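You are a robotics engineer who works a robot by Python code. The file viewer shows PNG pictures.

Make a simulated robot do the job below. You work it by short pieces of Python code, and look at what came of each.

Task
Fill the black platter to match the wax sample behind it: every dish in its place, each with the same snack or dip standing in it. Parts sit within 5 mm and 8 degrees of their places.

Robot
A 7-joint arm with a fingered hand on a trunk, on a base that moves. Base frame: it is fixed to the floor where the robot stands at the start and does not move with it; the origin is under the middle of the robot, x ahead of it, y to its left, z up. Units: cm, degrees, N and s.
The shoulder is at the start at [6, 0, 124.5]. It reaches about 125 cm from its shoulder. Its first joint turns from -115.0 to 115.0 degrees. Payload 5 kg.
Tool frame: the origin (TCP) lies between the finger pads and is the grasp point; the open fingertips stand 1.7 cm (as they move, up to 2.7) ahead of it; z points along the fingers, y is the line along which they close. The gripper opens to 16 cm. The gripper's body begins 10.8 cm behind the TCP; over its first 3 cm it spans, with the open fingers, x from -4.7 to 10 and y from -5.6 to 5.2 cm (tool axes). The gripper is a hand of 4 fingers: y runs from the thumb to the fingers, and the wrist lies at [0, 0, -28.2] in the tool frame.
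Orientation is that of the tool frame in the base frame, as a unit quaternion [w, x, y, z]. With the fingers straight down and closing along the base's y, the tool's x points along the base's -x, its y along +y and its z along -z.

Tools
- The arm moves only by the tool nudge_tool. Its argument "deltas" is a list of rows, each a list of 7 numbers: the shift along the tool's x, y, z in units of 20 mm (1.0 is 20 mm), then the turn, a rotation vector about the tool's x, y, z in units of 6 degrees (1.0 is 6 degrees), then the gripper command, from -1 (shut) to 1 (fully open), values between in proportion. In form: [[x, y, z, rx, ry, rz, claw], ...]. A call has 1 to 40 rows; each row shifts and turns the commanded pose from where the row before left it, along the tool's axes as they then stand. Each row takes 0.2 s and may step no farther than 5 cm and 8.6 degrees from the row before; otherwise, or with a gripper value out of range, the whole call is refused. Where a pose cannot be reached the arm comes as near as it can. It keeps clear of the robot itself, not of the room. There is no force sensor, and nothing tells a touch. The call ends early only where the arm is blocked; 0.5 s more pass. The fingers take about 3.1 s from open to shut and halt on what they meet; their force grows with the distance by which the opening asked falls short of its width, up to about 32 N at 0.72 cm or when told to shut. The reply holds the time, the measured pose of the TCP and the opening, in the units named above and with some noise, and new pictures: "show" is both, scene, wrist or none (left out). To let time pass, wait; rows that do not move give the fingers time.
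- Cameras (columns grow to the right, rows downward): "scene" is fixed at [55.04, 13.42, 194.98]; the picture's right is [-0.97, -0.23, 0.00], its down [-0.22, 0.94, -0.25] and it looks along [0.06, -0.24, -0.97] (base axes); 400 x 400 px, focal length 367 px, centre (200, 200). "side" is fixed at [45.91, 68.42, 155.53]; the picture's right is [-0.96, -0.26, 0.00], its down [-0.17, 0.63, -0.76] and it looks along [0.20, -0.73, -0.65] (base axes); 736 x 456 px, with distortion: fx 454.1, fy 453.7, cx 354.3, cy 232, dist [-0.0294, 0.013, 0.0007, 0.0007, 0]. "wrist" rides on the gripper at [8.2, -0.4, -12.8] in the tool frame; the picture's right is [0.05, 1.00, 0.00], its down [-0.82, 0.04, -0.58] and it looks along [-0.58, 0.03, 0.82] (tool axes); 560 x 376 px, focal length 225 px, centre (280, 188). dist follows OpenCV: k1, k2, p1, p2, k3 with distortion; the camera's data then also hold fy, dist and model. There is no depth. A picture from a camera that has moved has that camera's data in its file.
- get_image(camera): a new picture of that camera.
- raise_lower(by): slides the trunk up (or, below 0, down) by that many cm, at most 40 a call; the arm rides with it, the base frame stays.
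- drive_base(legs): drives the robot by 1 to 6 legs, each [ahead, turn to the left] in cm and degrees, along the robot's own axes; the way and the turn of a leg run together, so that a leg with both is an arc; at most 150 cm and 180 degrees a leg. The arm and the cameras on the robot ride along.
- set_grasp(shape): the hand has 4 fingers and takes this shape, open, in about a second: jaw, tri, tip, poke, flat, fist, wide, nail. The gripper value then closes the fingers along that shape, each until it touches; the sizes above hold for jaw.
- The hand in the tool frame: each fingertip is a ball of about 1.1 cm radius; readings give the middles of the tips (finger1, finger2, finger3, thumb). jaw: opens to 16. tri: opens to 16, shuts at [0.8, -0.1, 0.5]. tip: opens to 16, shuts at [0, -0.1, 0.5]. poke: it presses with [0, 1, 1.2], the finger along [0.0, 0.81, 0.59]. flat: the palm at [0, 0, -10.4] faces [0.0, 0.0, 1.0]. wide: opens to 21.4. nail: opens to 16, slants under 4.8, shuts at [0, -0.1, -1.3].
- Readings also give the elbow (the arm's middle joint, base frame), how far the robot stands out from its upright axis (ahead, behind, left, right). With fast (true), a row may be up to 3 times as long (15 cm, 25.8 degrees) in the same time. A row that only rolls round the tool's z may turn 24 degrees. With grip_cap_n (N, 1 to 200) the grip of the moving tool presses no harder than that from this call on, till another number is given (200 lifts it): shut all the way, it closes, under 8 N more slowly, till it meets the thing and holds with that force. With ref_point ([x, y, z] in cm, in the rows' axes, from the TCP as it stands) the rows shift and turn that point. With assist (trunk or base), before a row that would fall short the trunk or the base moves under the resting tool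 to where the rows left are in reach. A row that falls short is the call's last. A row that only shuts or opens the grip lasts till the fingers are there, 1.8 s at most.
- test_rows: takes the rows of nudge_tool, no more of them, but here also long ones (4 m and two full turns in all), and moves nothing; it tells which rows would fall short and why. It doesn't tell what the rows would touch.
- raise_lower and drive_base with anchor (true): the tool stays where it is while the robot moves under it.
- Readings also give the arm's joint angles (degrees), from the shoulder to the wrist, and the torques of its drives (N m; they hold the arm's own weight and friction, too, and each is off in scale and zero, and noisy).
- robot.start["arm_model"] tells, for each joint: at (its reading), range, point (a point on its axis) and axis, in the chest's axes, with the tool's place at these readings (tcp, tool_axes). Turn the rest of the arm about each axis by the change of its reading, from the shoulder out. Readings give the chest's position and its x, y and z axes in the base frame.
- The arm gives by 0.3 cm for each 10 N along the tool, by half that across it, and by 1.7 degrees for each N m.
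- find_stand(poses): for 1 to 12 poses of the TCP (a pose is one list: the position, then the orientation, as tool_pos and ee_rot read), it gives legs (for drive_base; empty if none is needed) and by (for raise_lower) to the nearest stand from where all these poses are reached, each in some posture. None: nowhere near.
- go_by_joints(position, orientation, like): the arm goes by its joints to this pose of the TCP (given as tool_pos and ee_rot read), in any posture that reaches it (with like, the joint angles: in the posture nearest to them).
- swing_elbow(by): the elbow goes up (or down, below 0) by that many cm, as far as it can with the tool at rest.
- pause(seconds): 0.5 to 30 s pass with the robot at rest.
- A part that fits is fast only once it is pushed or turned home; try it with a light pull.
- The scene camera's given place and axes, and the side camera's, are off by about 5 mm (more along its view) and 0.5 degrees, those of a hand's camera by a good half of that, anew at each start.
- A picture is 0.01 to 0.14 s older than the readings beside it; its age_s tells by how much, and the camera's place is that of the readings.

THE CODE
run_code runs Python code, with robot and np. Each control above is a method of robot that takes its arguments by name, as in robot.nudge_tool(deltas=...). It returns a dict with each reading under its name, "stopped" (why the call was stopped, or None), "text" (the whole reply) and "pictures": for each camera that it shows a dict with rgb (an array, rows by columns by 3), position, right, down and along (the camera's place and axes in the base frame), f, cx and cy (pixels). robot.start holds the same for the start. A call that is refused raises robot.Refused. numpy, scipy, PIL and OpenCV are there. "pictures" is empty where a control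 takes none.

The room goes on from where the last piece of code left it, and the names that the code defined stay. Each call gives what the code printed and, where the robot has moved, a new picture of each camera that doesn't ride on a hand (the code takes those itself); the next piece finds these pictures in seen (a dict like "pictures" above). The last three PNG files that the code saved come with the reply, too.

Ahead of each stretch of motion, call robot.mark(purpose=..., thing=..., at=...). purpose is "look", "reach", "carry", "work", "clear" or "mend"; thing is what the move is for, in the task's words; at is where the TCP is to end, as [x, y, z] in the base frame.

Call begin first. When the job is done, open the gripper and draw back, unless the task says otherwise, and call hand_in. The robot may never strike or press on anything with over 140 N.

Request:
begin()

```text
The code runs in /workdir/runs/start0.
time_s: 0.0
tool_pos: [38.29, -51.09, 107.49]
ee_rot: [0.0, 0.0, 1.0, -0.001]
gripper_width: 16.01
shape: jaw
fingertips: [[2.99, 9.03, 0.67], [0.03, 8.96, 0.7], [-2.98, 9.01, 0.66], [0.01, -9.23, 0.41]]
joint angles: [83.2, 30.5, 32.3, 111.2, -22.7, 44.6, -128.0]
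joint torques: [-2.02, -31.11, 7.9, -13.04, -0.7, -0.06, 0.2]
elbow: [11.69, -27.91, 165.45]
trunk travel left (down, up): [-60.0, 39.0]
robot x, y, heading: [-0.02, -0.57, 0.4]
stands out: [45.3, 31.0, 35.0, 61.9]
chest position: [-0.11, -0.03, 124.37]
chest axes: [[1.0, 0.0, 0.0], [0.0, 1.0, 0.0002], [0.0, -0.0002, 1.0]]
at 0 s; pictures: scene, side
```

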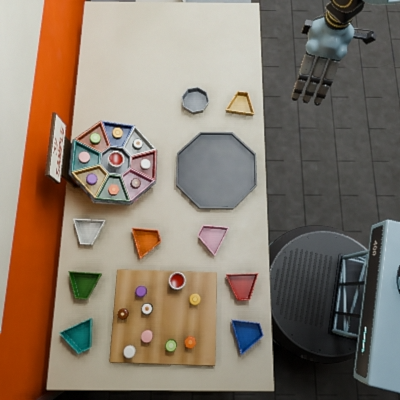

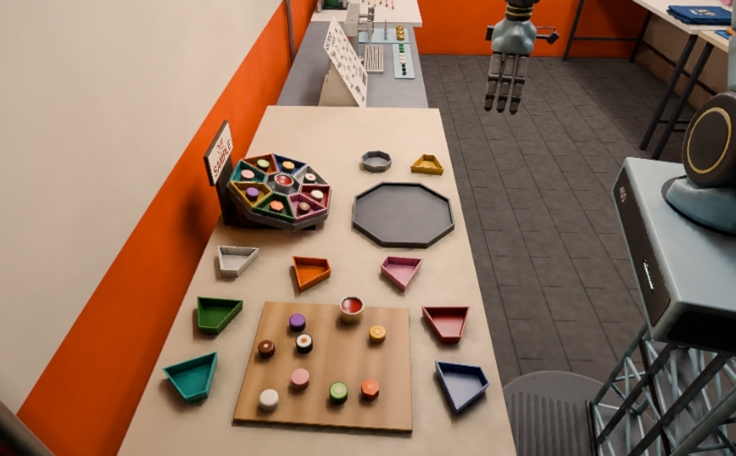

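```python
import numpy as np, cv2
from PIL import Image
S=robot.start
print(S.keys())
for k,v in S.items():
    if k not in('pictures','text'): print(k,v)
print(S['text'])
for n,p in S['pictures'].items():
    print(n,{k:(v if k!='rgb' else v.shape) for k,v in p.items()})
def up(img,box,s,fn):
    x0,y0,x1,y1=box
    im=cv2.resize(img[y0:y1,x0:x1],None,fx=s,fy=s,interpolation=cv2.INTER_CUBIC)
    Image.fromarray(im).save(fn)
sc=S['pictures']['scene']['rgb']; sd=S['pictures']['side']['rgb']
up(sc,(40,70,280,400),4,'a.png')
up(sd,(190,110,480,260),5,'b.png')
up(sd,(150,230,510,450),4,'c.png')
```

```text
dict_keys(['stopped', 'text', 'time_s', 'tool_pos', 'ee_rot', 'gripper_width', 'shape', 'fingertips', 'joint angles', 'joint torques', 'elbow', 'trunk travel left (down, up)', 'robot x, y, heading', 'stands out', 'chest position', 'chest axes', 'pictures', 'arm_model'])
stopped None
time_s 0.0
tool_pos [38.29, -51.09, 107.49]
ee_rot [0.0, 0.0, 1.0, -0.001]
gripper_width 16.01
shape jaw
fingertips [[2.99, 9.03, 0.67], [0.03, 8.96, 0.7], [-2.98, 9.01, 0.66], [0.01, -9.23, 0.41]]
joint angles [83.2, 30.5, 32.3, 111.2, -22.7, 44.6, -128.0]
joint torques [-2.02, -31.11, 7.9, -13.04, -0.7, -0.06, 0.2]
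elbow [11.69, -27.91, 165.45]
trunk travel left (down, up) [-60.0, 39.0]
robot x, y, heading [-0.02, -0.57, 0.4]
stands out [45.3, 31.0, 35.0, 61.9]
chest position [-0.11, -0.03, 124.37]
chest axes [[1.0, 0.0, 0.0], [0.0, 1.0, 0.0002], [0.0, -0.0002, 1.0]]
arm_model {'at': [83.17, 30.48, 32.27, 111.17, -22.74, 44.63, -128.01], 'range': [[-112.0, 112.0], [-18.0, 155.0], [-147.0, 147.0], [2.0, 147.0], [-164.0, 164.0], [-115.0, 115.0], [-172.0, 172.0]], 'point': [[6.0, 0.02, -9.99], [6.0, 0.02, 0.01], [6.9, -7.52, 12.92], [11.67, -27.97, 41.18], [21.04, -37.42, 33.5], [38.38, -51.01, 11.22], [38.38, -51.02, 4.22]], 'axis': [[0.0, -0.0002, -1.0], [0.9929, 0.119, 0.0], [0.0603, -0.5035, 0.8619], [0.7848, 0.5575, 0.2708], [0.5534, -0.4336, -0.7111], [0.6159, 0.7879, -0.0011], [-0.0001, -0.0014, -1.0]], 'slides': [False, False, False, False, False, False, False], 'tcp': [38.38, -51.04, -16.96], 'tool_axes': [[-1.0, 0.0, 0.0001], [0.0, 1.0, -0.0014], [-0.0001, -0.0014, -1.0]]}
time_s: 0.0
tool_pos: [38.29, -51.09, 107.49]
ee_rot: [0.0, 0.0, 1.0, -0.001]
gripper_width: 16.01
shape: jaw
fingertips: [[2.99, 9.03, 0.67], [0.03, 8.96, 0.7], [-2.98, 9.01, 0.66], [0.01, -9.23, 0.41]]
joint angles: [83.2, 30.5, 32.3, 111.2, -22.7, 44.6, -128.0]
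joint torques: [-2.02, -31.11, 7.9, -13.04, -0.7, -0.06, 0.2]
elbow: [11.69, -27.91, 165.45]
trunk travel left (down, up): [-60.0, 39.0]
robot x, y, heading: [-0.02, -0.57, 0.4]
stands out: [45.3, 31.0, 35.0, 61.9]
chest position: [-0.11, -0.03, 124.37]
chest axes: [[1.0, 0.0, 0.0], [0.0, 1.0, 0.0002], [0.0, -0.0002, 1.0]]
scene {'position': array([ 55.04,  13.42, 194.98]), 'right': array([-0.9742, -0.2258,  0.    ]), 'down': array([-0.2189,  0.9444, -0.2452]), 'along': array([ 0.0554, -0.2388, -0.9695]), 'f': 367.3, 'cx': 200.0, 'cy': 200.0, 'age_s': 0.045, 'rgb': (400, 400, 3)}
wrist {'position': array([ 30.19, -51.56, 120.3 ]), 'right': array([-0.0501,  0.9988, -0.001 ]), 'down': array([0.8155, 0.0415, 0.5773]), 'along': array([ 0.5767,  0.0281, -0.8165]), 'f': 225.0, 'cx': 280.0, 'cy': 188.0, 'age_s': 0.043, 'rgb': (376, 560, 3)}
side {'position': array([ 45.91,  68.42, 155.53]), 'right': array([-0.9649, -0.2626,  0.    ]), 'down': array([-0.1705,  0.6265, -0.7605]), 'along': array([ 0.1997, -0.7338, -0.6493]), 'f': 454.1, 'cx': 354.3, 'cy': 232.0, 'fy': 453.7, 'dist': array([-0.0294,  0.013 ,  0.0007,  0.0007,  0.    ]), 'model': 'radial', 'age_s': 0.036, 'rgb': (456, 736, 3)}
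at 0 s; pictures: a.png, b.png, c.png
```

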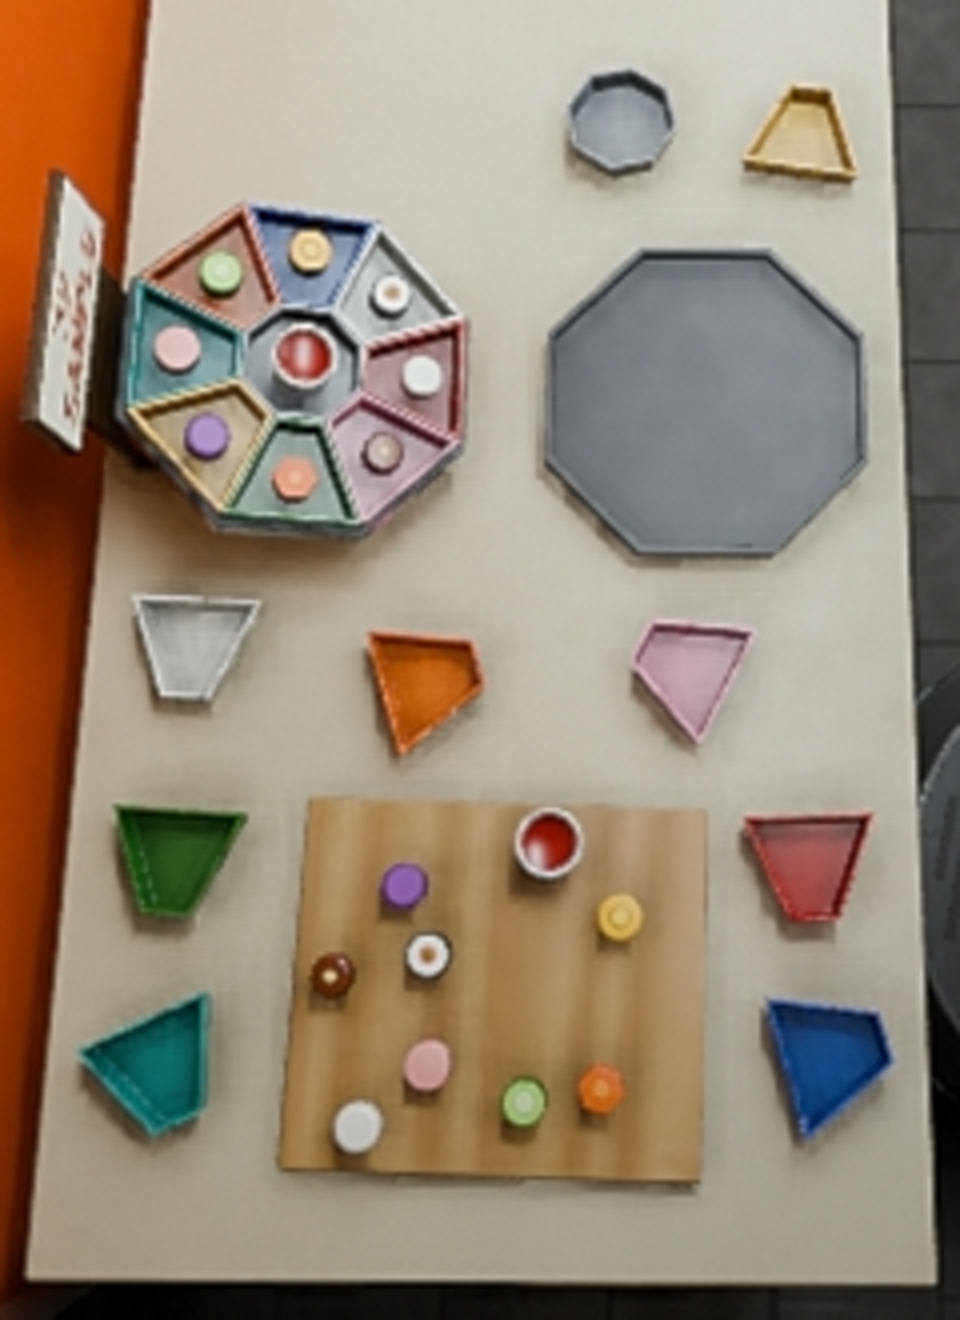

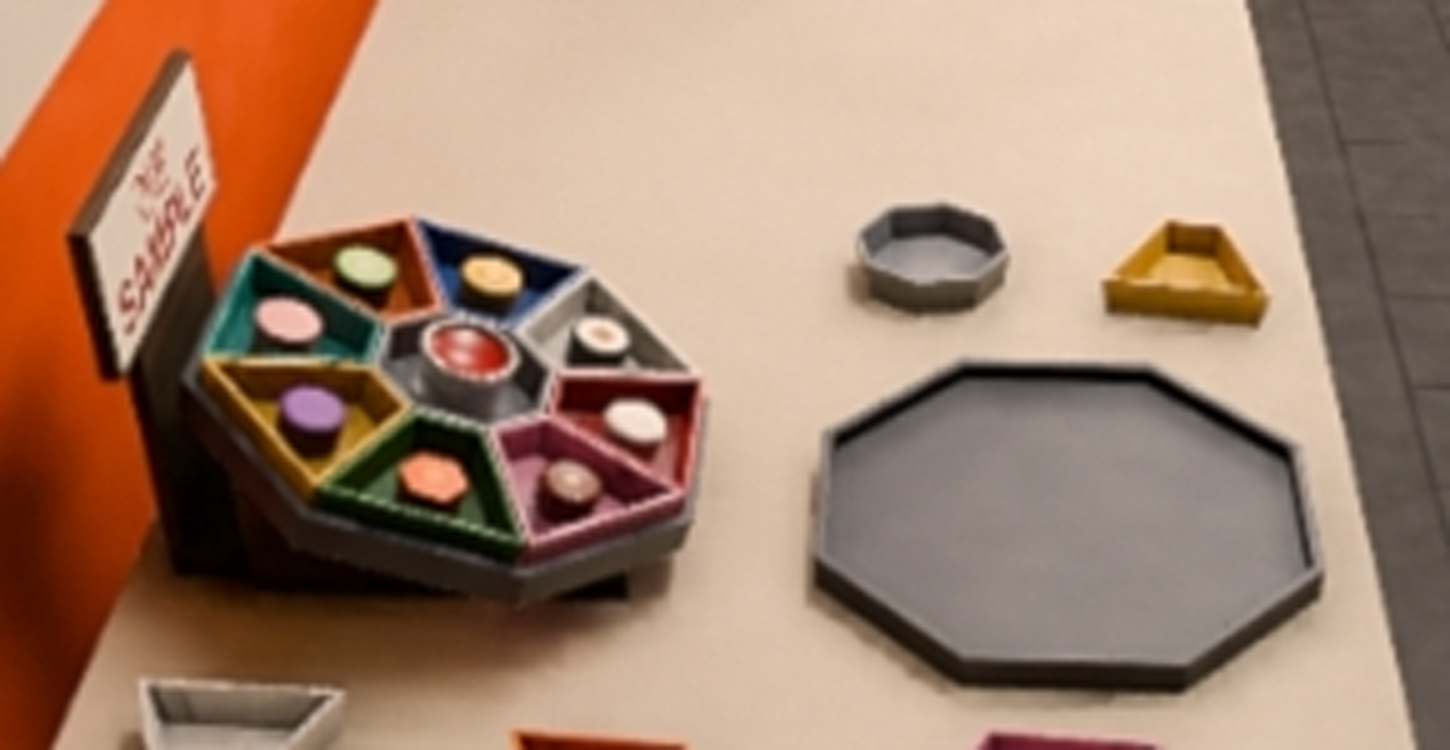

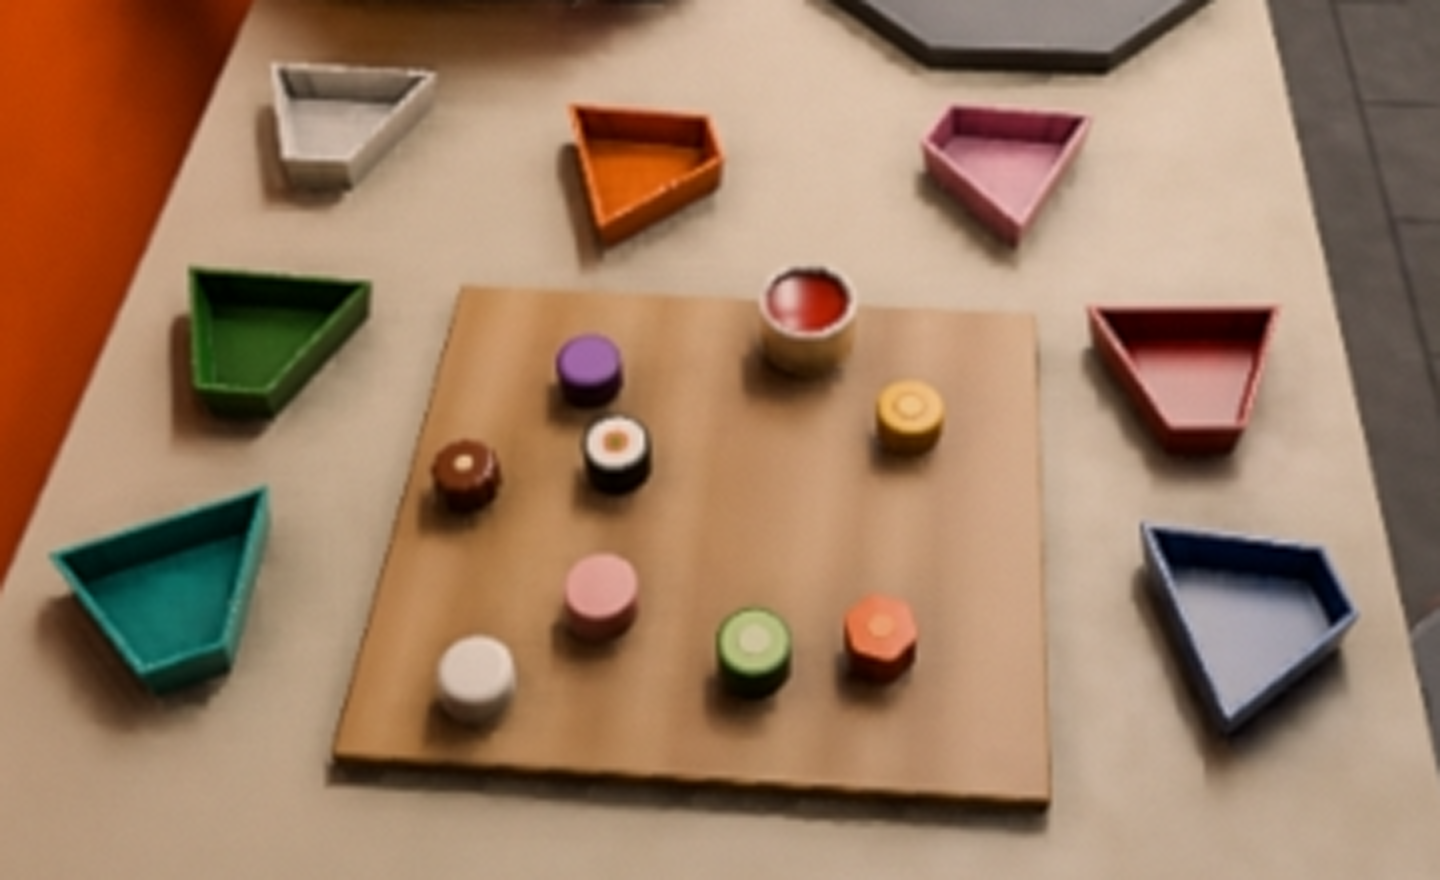

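```python
def grab(cam,n=8):
    ims=[];
    for i in range(n):
        r=robot.get_image(camera=cam)
        p=r['pictures'][cam]; ims.append(p['rgb'].astype(np.float32))
    q=dict(p); q['rgb']=np.clip(np.mean(ims,0)+0.5,0,255).astype(np.uint8); q['f32']=np.mean(ims,0); q['std']=np.std(ims,0).mean()
    q['read']={k:v for k,v in r.items() if k not in('pictures','text')}
    return q
SC0=grab('scene',12); SD0=grab('side',12); W0=grab('wrist',6)
print(SC0['std'],SD0['std'],W0['std']); print(W0['read'])
up(W0['rgb'],(0,0,560,376),2,'a.png')
up(SC0['rgb'],(60,110,170,215),10,'b.png')
up(SD0['rgb'],(215,140,345,240),10,'c.png')
```

```text
0.7163827 0.72056276 4.2335176
{'stopped': None, 'taken': ''}
at 0 s; pictures: a.png, b.png, c.png
```

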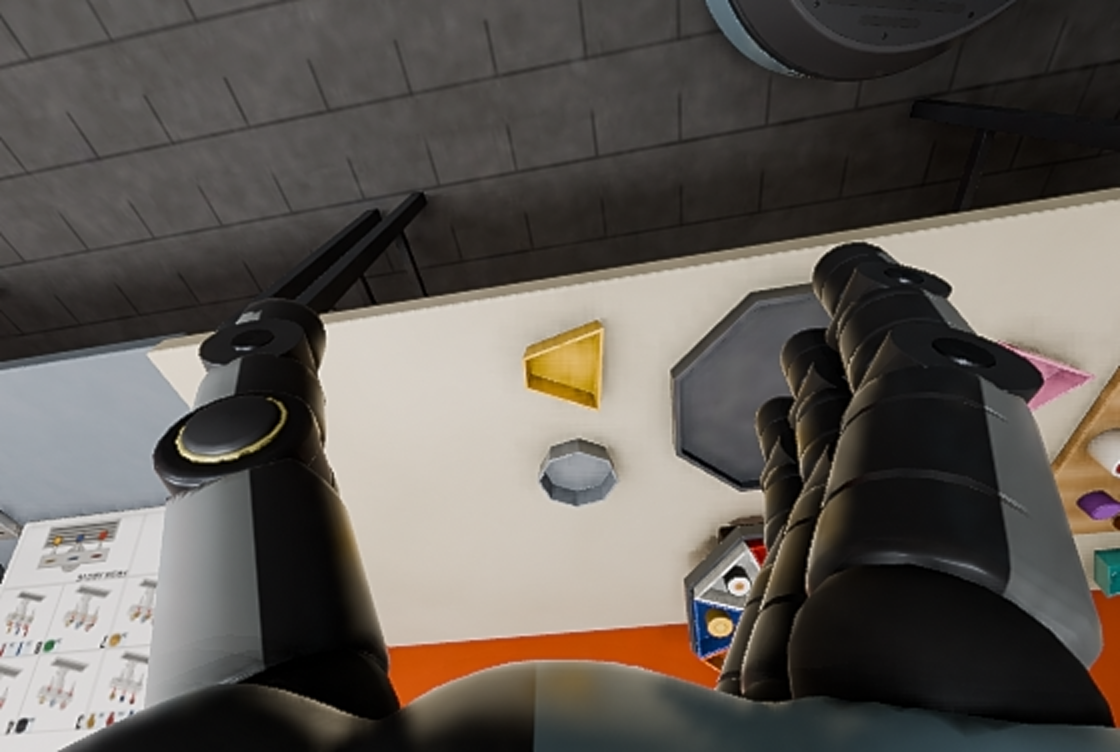

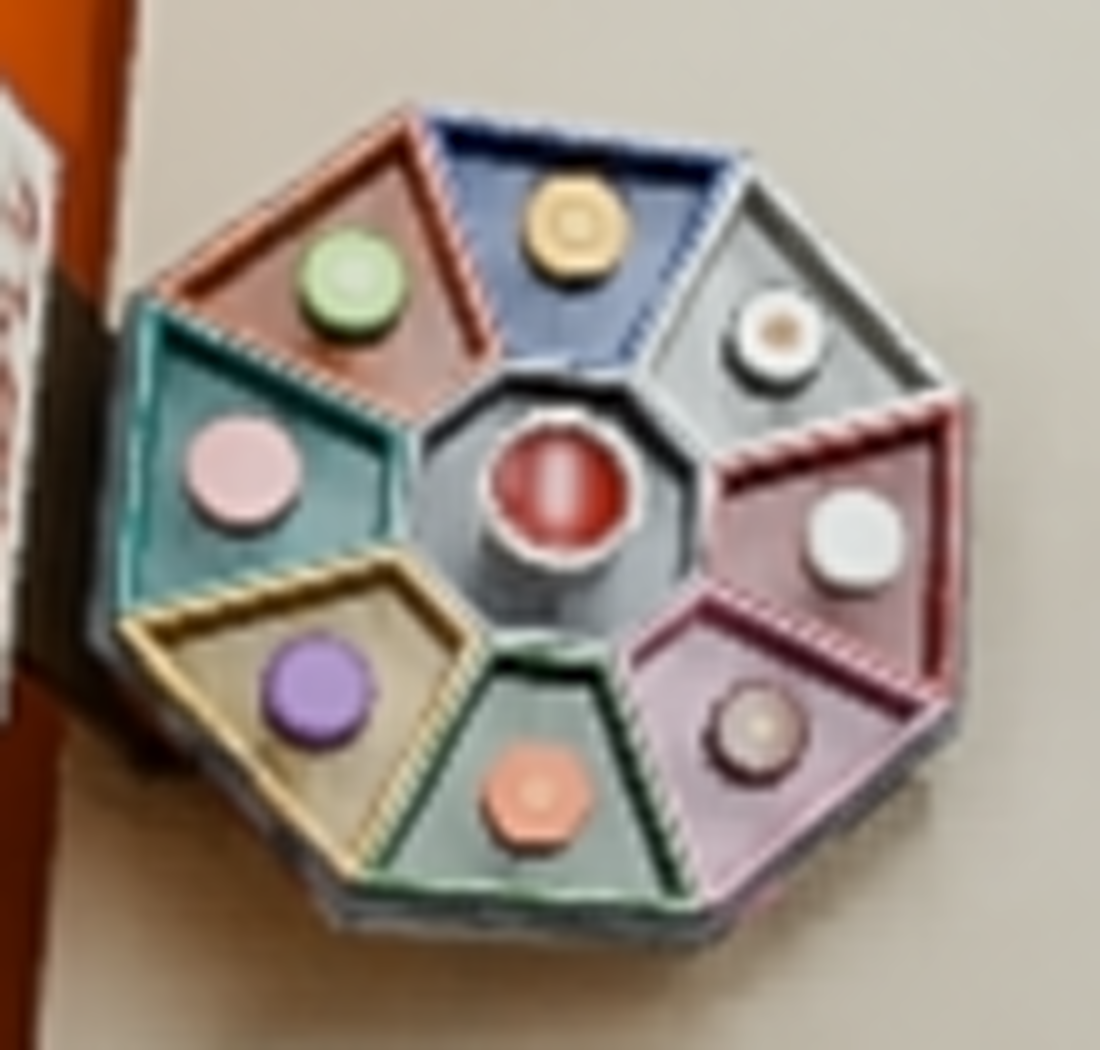

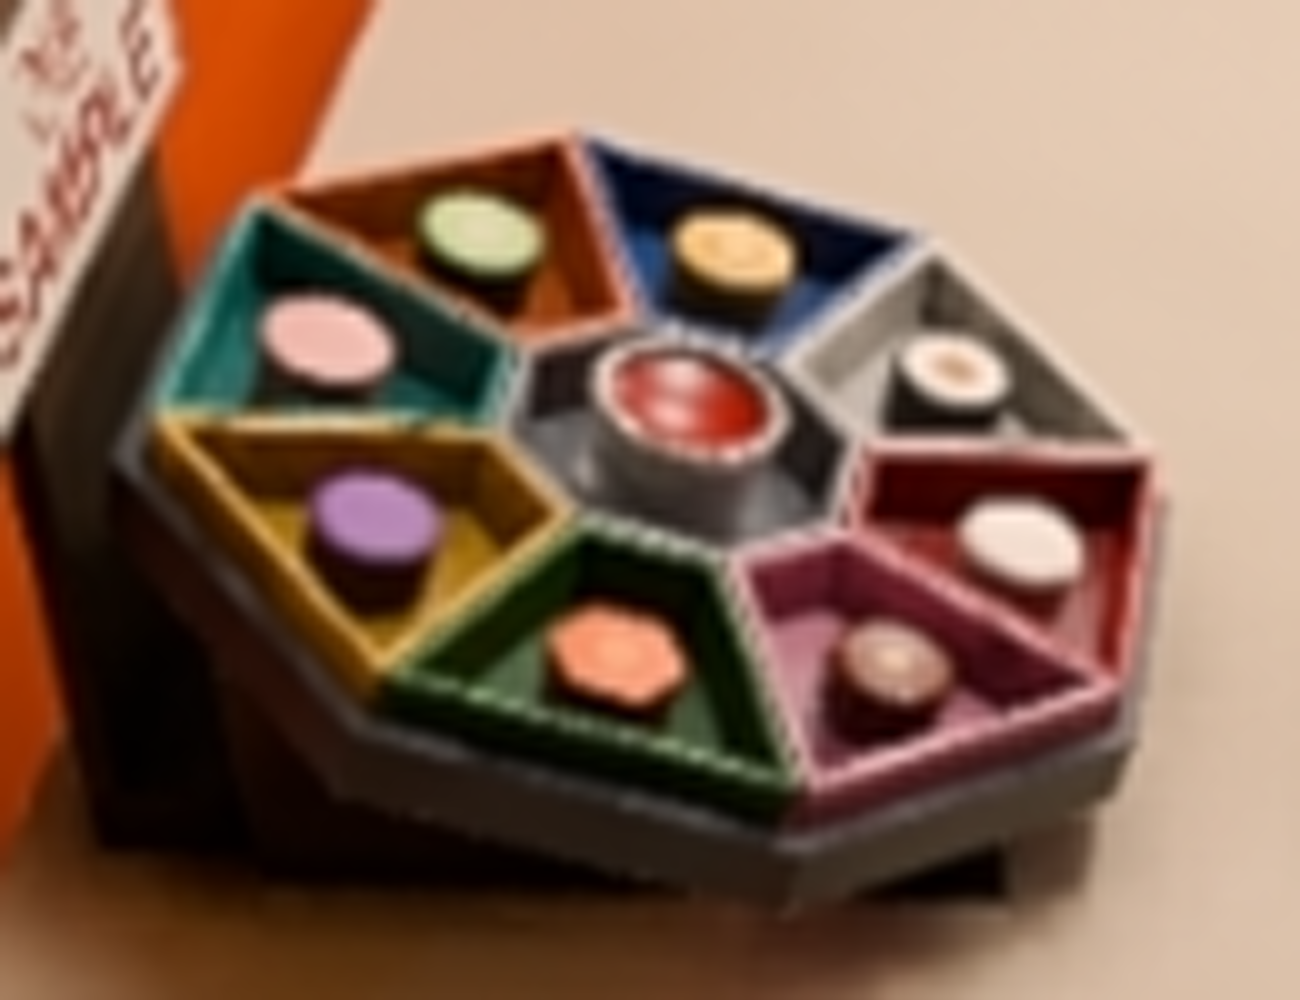

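```python
from scipy.spatial.transform import Rotation as Rot
from scipy.optimize import least_squares
from scipy import ndimage as ndi
class Cam:
    def __init__(s,p):
        s.p=np.array(p['position'],float); R=np.array([p['right'],p['down'],p['along']],float)
        U,_,Vt=np.linalg.svd(R); s.R=U@Vt
        s.fx=p['f']; s.fy=p.get('fy',p['f']); s.cx=p['cx']; s.cy=p['cy']; s.d=np.array(p.get('dist',np.zeros(5)),float)
        s.img=p.get('f32',None)
        if s.img is None: s.img=p['rgb'].astype(np.float32)
    def copy(s):
        import copy; c=copy.copy(s); return c
    def moved(s,d):
        c=s.copy(); c.p=s.p+np.array(d[:3]); c.R=Rot.from_rotvec(np.radians(d[3:6])).as_matrix()@s.R; return c
    def proj(s,P):
        Q=(np.asarray(P,float)-s.p)@s.R.T; x=Q[...,0]/Q[...,2]; y=Q[...,1]/Q[...,2]
        k1,k2,p1,p2,k3=s.d; r2=x*x+y*y; g=1+k1*r2+k2*r2*r2+k3*r2**3
        xd=x*g+2*p1*x*y+p2*(r2+2*x*x); yd=y*g+p1*(r2+2*y*y)+2*p2*x*y
        return np.stack([s.fx*xd+s.cx,s.fy*yd+s.cy],-1)
    def ray(s,uv):
        uv=np.asarray(uv,float); xd=(uv[...,0]-s.cx)/s.fx; yd=(uv[...,1]-s.cy)/s.fy; x=xd.copy(); y=yd.copy()
        k1,k2,p1,p2,k3=s.d
        for i in range(8):
            r2=x*x+y*y; g=1+k1*r2+k2*r2*r2+k3*r2**3
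            x=(xd-2*p1*x*y-p2*(r2+2*x*x))/g; y=(yd-p1*(r2+2*y*y)-2*p2*x*y)/g
        v=np.stack([x,y,np.ones_like(x)],-1)@s.R
        return v/np.linalg.norm(v,axis=-1,keepdims=True)
    def atz(s,uv,z):
        v=s.ray(uv); t=(z-s.p[2])/v[...,2]; return s.p+v*t[...,None]
def tri(obs):
    A=np.zeros((3,3));b=np.zeros(3)
    for c,uv in obs:
        v=c.ray(uv); M=np.eye(3)-np.outer(v,v); A+=M;b+=M@c.p
    P=np.linalg.solve(A,b); return P,[np.round(c.proj(P)-uv,1) for c,uv in obs]
cs,cd,cw=Cam(SC0),Cam(SD0),Cam(W0)
fs=lambda X:np.array([40,70])+np.array(X)/4
fd=lambda X:np.array([150,230])+np.array(X)/4
fd2=lambda X:np.array([190,110])+np.array(X)/5
np.set_printoptions(precision=2,suppress=True,linewidth=160)
pts={'board':([(309,798),(707,809),(699,1182),(279,1168)],[(462,287),(1034,314),(1049,800),(333,755)],fd),
'white':([(134,597),(263,600),(208,700),(162,698)],[(272,64),(437,71),(347,163),(283,160)],fd),
'orange':([(368,632),(401,753),(484,682),(472,641)],[(570,104),(603,222),(724,157),(711,115)],fd),
'pink':([(755,628),(698,744),(632,665),(652,622)],[(1092,116),(1019,222),(922,147),(951,105)],fd),
'green':([(114,805),(247,814),(188,915),(142,913)],[(188,267),(373,282),(268,392),(193,387)],fd),
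'red':([(744,816),(873,813),(838,920),(791,921)],[(1088,306),(1280,306),(1245,427),(1171,429)],fd),
'teal':([(80,1055),(208,992),(204,1110),(153,1136)],[(50,556),(268,486),(227,650),(146,678)],fd),
'blue':([(767,999),(805,1138),(893,1058),(880,1012)],[(1142,523),(1227,720),(1359,613),(1324,547)],fd),
'yellow':([(742,163),(857,174),(830,88),(792,86)],[(1102,282),(1270,292),(1222,223),(1167,221)],fd2),
'plat':([(641,249),(771,250),(864,331),(867,459),(772,556),(637,553),(544,456),(549,333)],[(958,360),(1157,368),(1301,440),(1323,570),(1188,669),(957,660),(814,557),(822,430)],fd2),
'snk':([(404,885),(428,955),(332,974),(428,1064),(358,1126),(524,1101),(601,1088),(620,917),(549,844)],[(590,358),(617,441),(464,464),(602,582),(476,665),(754,639),(881,626),(910,405),(808,301)],fd)}
T0={}
for k,(a,b,f) in pts.items():
    print(k); T0[k]=[]
    for x,y in zip(a,b):
        P,e=tri([(cs,fs(x)),(cd,f(y))]); print('  ',P,e); T0[k].append(P)
    T0[k]=np.array(T0[k]); print('   sides',np.linalg.norm((T0[k]-np.roll(T0[k],-1,0))[:,:2],axis=1))
```

```text
board
   [80.8  12.34 82.14] [array([ 0.6, -0. ]), array([-0.8, -0.1])]
   [51.32  6.39 82.35] [array([0.6, 0.1]), array([-0.8, -0.1])]
   [46.24 31.88 82.6 ] [array([0.8, 0.1]), array([-1.4, -0.2])]
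   [75.6  37.75 82.23] [array([ 0.7, -0.1]), array([-1.1, -0.1])]
   sides [30.08 26.   29.94 25.94]
white
   [97.78  0.74 83.85] [array([ 0.6, -0.1]), array([-0.8, -0.1])]
   [88.08 -1.26 83.85] [array([ 0.5, -0. ]), array([-0.6, -0.1])]
   [89.84  7.04 83.87] [array([ 0.8, -0.1]), array([-1. , -0.1])]
   [93.37  7.7  83.79] [array([ 0.5, -0.1]), array([-0.7, -0.1])]
   sides [9.91 8.49 3.59 8.24]
orange
   [79.54 -0.68 83.85] [array([ 0.5, -0. ]), array([-0.6, -0.1])]
   [74.53  7.61 84.03] [array([ 0.8, -0. ]), array([-1. , -0.1])]
   [69.85  1.02 83.78] [array([0.7, 0. ]), array([-1. , -0.1])]
   [71.5  -1.8  83.98] [array([0.7, 0. ]), array([-1. , -0.1])]
   sides [9.68 8.08 3.26 8.11]
pink
   [50.64 -7.69 83.69] [array([0.8, 0.1]), array([-1. , -0.1])]
   [53.06  1.99 84.25] [array([0.6, 0.1]), array([-0.8, -0.1])]
   [59.32 -2.78 83.65] [array([0.3, 0. ]), array([-0.5, -0. ])]
   [58.5  -6.34 83.83] [array([0.6, 0. ]), array([-0.8, -0.1])]
   sides [9.98 7.86 3.65 7.97]
green
   [94.45 16.12 83.76] [array([ 0.5, -0.1]), array([-0.7, -0.1])]
   [84.59 14.52 83.81] [array([ 0.5, -0.1]), array([-0.8, -0.1])]
   [86.57 22.39 83.84] [array([ 1. , -0.1]), array([-1.5, -0.1])]
   [90.06 23.08 83.86] [array([ 0.3, -0.1]), array([-0.5, -0. ])]
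   sides [9.98 8.12 3.57 8.23]
red
   [48.61  6.36 83.79] [array([0.5, 0.1]), array([-0.7, -0. ])]
   [39.25  4.   83.99] [array([0.8, 0.1]), array([-1.2, -0.1])]
   [40.3  12.11 84.08] [array([0.8, 0.1]), array([-1.3, -0.1])]
   [43.65 12.95 83.83] [array([0.6, 0.1]), array([-1. , -0.1])]
   sides [9.66 8.17 3.45 8.25]
teal
   [91.32 33.41 84.08] [array([ 0.3, -0.1]), array([-0.4, -0. ])]
   [83.74 27.27 83.85] [array([ 0.3, -0. ]), array([-0.5, -0. ])]
   [81.75 35.07 83.28] [array([ 0.5, -0.1]), array([-0.8, -0. ])]
   [84.49 37.38 83.62] [array([ 1.2, -0.2]), array([-1.9, -0.1])]
   sides [9.75 8.04 3.58 7.9 ]
blue
   [44.28 18.65 84.01] [array([0.6, 0.1]), array([-0.9, -0.1])]
   [39.66 27.19 83.87] [array([0.9, 0.2]), array([-1.5, -0.2])]
   [34.55 20.57 83.72] [array([0.9, 0.2]), array([-1.6, -0.2])]
   [36.17 17.7  83.9 ] [array([0.6, 0.1]), array([-1. , -0.1])]
   sides [9.72 8.36 3.3  8.17]
yellow
   [ 59.98 -45.81  83.65] [array([0.2, 0. ]), array([-0.2, -0. ])]
   [ 50.39 -46.83  83.95] [array([0.5, 0. ]), array([-0.5, -0. ])]
   [ 54.13 -54.27  83.7 ] [array([0.4, 0. ]), array([-0.5, -0. ])]
   [ 57.35 -53.78  83.62] [array([0.2, 0. ]), array([-0.3, -0. ])]
   sides [9.65 8.33 3.26 8.39]
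plat
   [ 66.54 -36.67  82.95] [array([0.1, 0. ]), array([-0.1, -0. ])]
   [ 55.83 -39.15  82.71] [array([0.8, 0.1]), array([-1., -0.])]
   [ 47.12 -33.63  83.24] [array([0.5, 0.1]), array([-0.7, -0. ])]
   [ 44.85 -23.12  83.01] [array([0.5, 0.1]), array([-0.6, -0. ])]
   [ 50.46 -13.65  83.23] [array([0.9, 0.1]), array([-1.2, -0.1])]
   [ 61.   -11.49  83.17] [array([0.2, 0. ]), array([-0.2, -0. ])]
   [ 69.91 -17.64  82.81] [array([0.6, 0. ]), array([-0.7, -0.1])]
   [ 72.08 -27.65  83.32] [array([0.2, 0. ]), array([-0.2, -0. ])]
   sides [10.99 10.31 10.75 11.01 10.76 10.82 10.24 10.58]
snk
   [71.72 16.8  84.63] [array([ 0.7, -0. ]), array([-1. , -0.1])]
   [68.73 21.14 84.69] [array([ 0.7, -0. ]), array([-1. , -0.1])]
   [75.24 24.   84.33] [array([ 0.4, -0. ]), array([-0.7, -0.1])]
   [66.83 28.31 84.59] [array([ 0.6, -0. ]), array([-1. , -0.1])]
   [70.6  33.41 84.47] [array([ 0.5, -0. ]), array([-0.8, -0.1])]
   [59.6  29.17 84.56] [array([0.7, 0. ]), array([-1.1, -0.1])]
   [54.5  27.12 84.53] [array([0.7, 0. ]), array([-1.1, -0.1])]
   [55.89 15.46 84.68] [array([0.6, 0. ]), array([-0.9, -0.1])]
   [62.04 11.62 86.02] [array([0.6, 0. ]), array([-0.9, -0.1])]
   sides [ 5.26  7.11  9.45  6.34 11.79  5.49 11.74  7.25 10.98]
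at 0 s; pictures: none, as the robot has not moved
```

```python
def gam(img,g=0.55): return (255*(np.clip(img,0,255)/255.)**g).astype(np.uint8)
W0=grab('wrist',16); cw=Cam(W0)
up(gam(W0['f32']),(60,130,220,290),6,'a.png')
up(gam(W0['f32']),(360,105,540,285),6,'b.png')
a=cv2.resize(gam(SD0['f32'],0.7)[0:125,470:570],None,fx=7,fy=7,interpolation=cv2.INTER_CUBIC)
b=cv2.resize(gam(SC0['f32'],0.7)[0:125,280:380],None,fx=7,fy=7,interpolation=cv2.INTER_CUBIC)
Image.fromarray(np.hstack([a,b])).save('c.png')
```

```text
at 0 s; pictures: a.png, b.png, c.png
```

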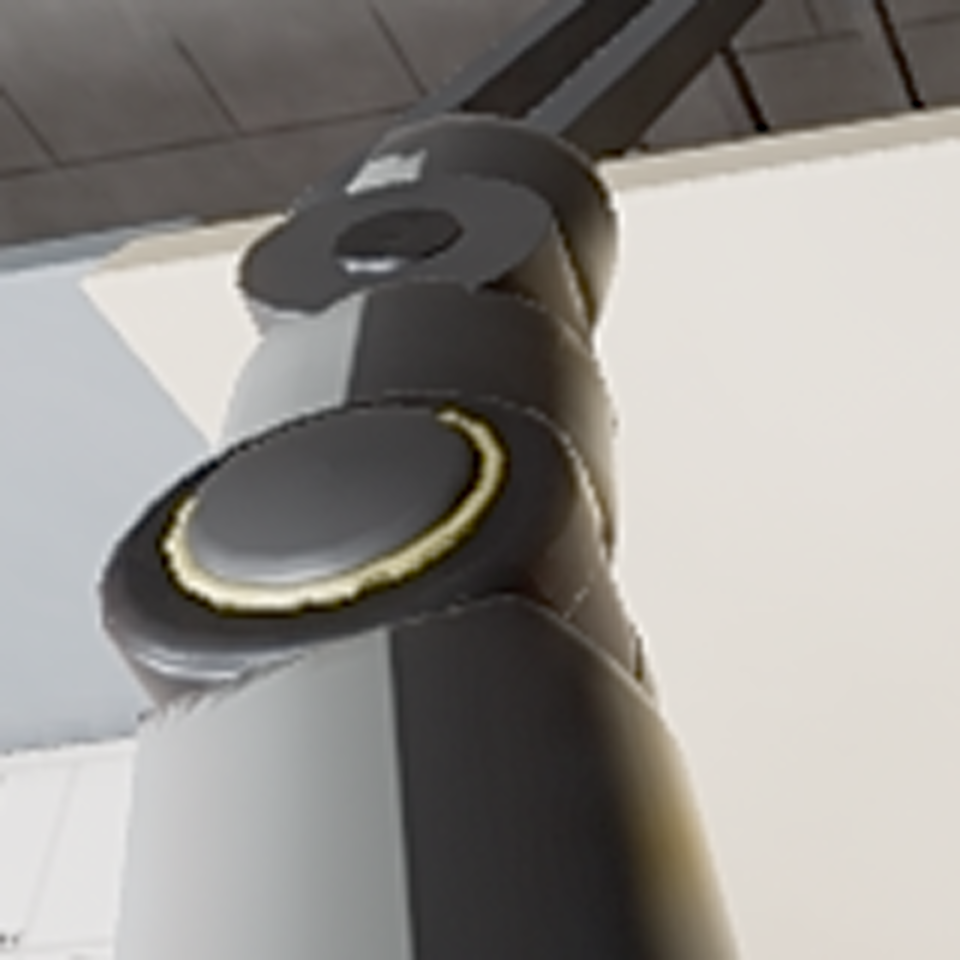

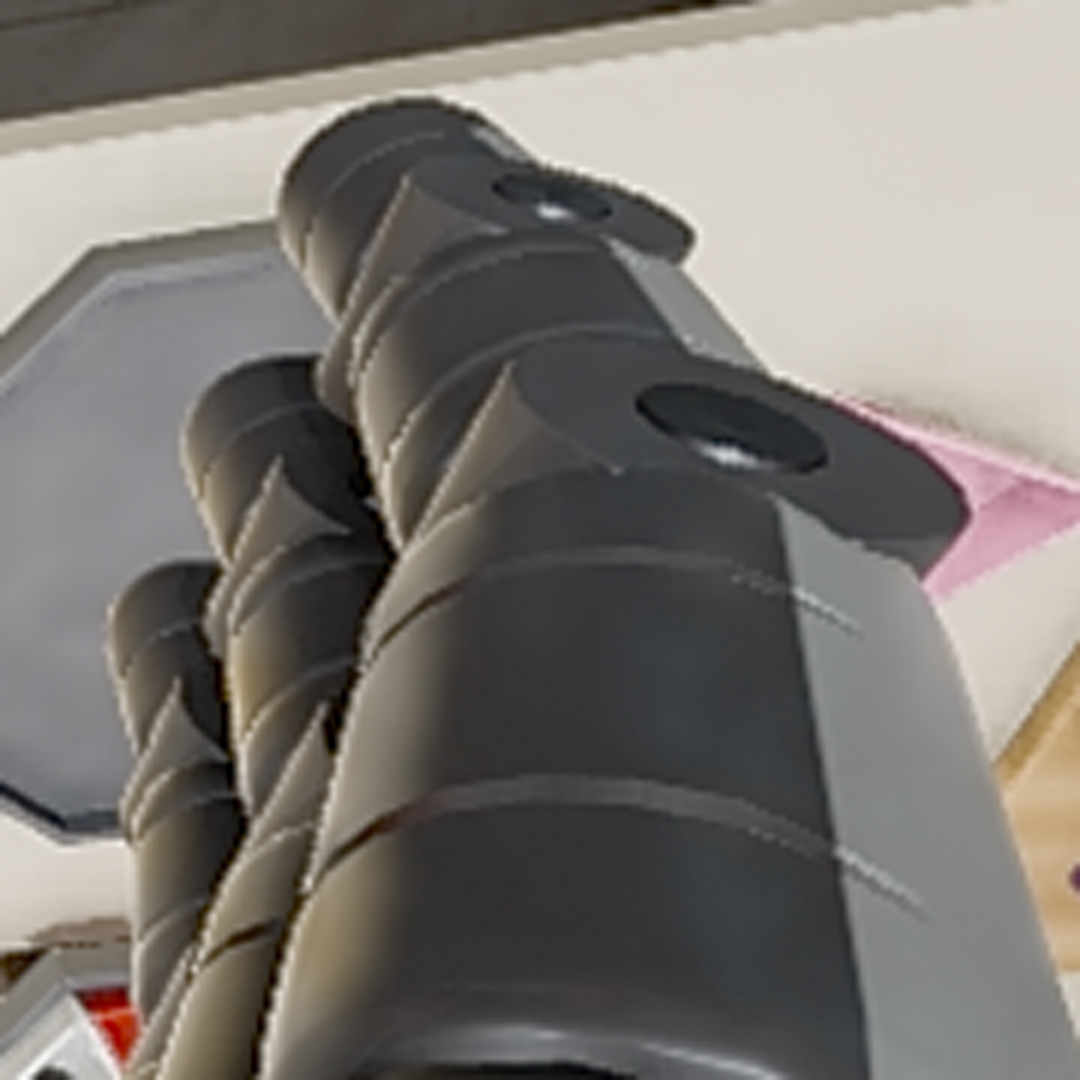

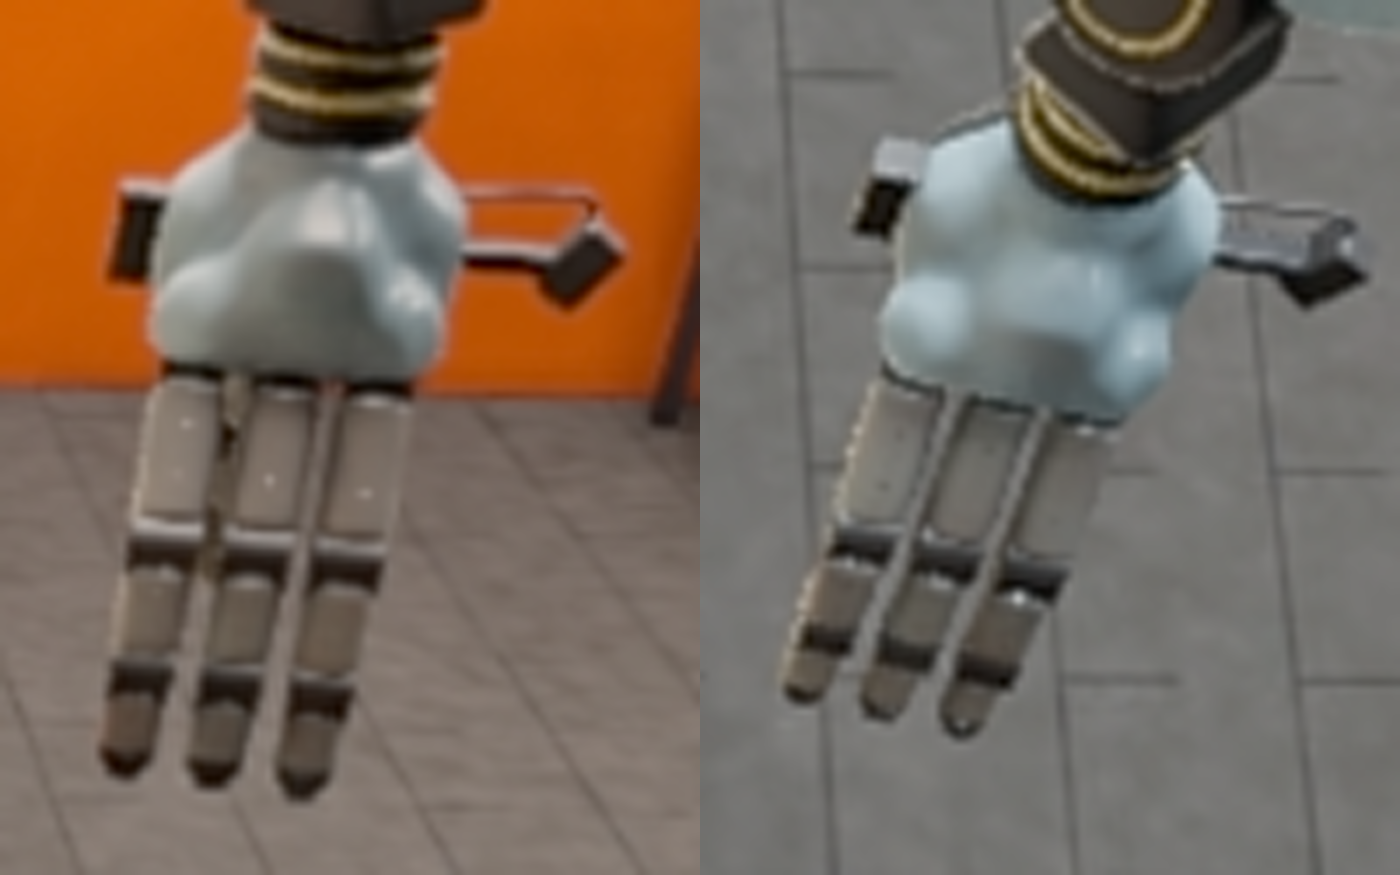

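```python
L=[robot.get_image(camera='wrist')['pictures']['wrist'] for i in range(10)]
np.set_printoptions(precision=4,suppress=True,linewidth=160)
for p in L: print(p['position'],p['right'],p['down'],p['along'],p['age_s'])
up(W0['rgb'],(245,130,410,265),8,'a.png')
up(SD0['rgb'],(340,140,465,255),10,'b.png')
up(SC0['rgb'],(170,80,265,215),9,'c.png')
```

```text
[ 30.19 -51.56 120.3 ] [-0.0501  0.9988 -0.001 ] [0.8155 0.0415 0.5773] [ 0.5767  0.0281 -0.8165] 0.043
[ 30.19 -51.56 120.3 ] [-0.0501  0.9988 -0.001 ] [0.8155 0.0415 0.5773] [ 0.5767  0.0281 -0.8165] 0.043
[ 30.19 -51.56 120.3 ] [-0.0501  0.9988 -0.001 ] [0.8155 0.0415 0.5773] [ 0.5767  0.0281 -0.8165] 0.043
[ 30.19 -51.56 120.3 ] [-0.0501  0.9988 -0.001 ] [0.8155 0.0415 0.5773] [ 0.5767  0.0281 -0.8165] 0.043
[ 30.19 -51.56 120.3 ] [-0.0501  0.9988 -0.001 ] [0.8155 0.0415 0.5773] [ 0.5767  0.0281 -0.8165] 0.043
[ 30.19 -51.56 120.3 ] [-0.0501  0.9988 -0.001 ] [0.8155 0.0415 0.5773] [ 0.5767  0.0281 -0.8165] 0.043
[ 30.19 -51.56 120.3 ] [-0.0501  0.9988 -0.001 ] [0.8155 0.0415 0.5773] [ 0.5767  0.0281 -0.8165] 0.043
[ 30.19 -51.56 120.3 ] [-0.0501  0.9988 -0.001 ] [0.8155 0.0415 0.5773] [ 0.5767  0.0281 -0.8165] 0.043
[ 30.19 -51.56 120.3 ] [-0.0501  0.9988 -0.001 ] [0.8155 0.0415 0.5773] [ 0.5767  0.0281 -0.8165] 0.043
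[ 30.19 -51.56 120.3 ] [-0.0501  0.9988 -0.001 ] [0.8155 0.0415 0.5773] [ 0.5767  0.0281 -0.8165] 0.043
at 0 s; pictures: a.png, b.png, c.png
```

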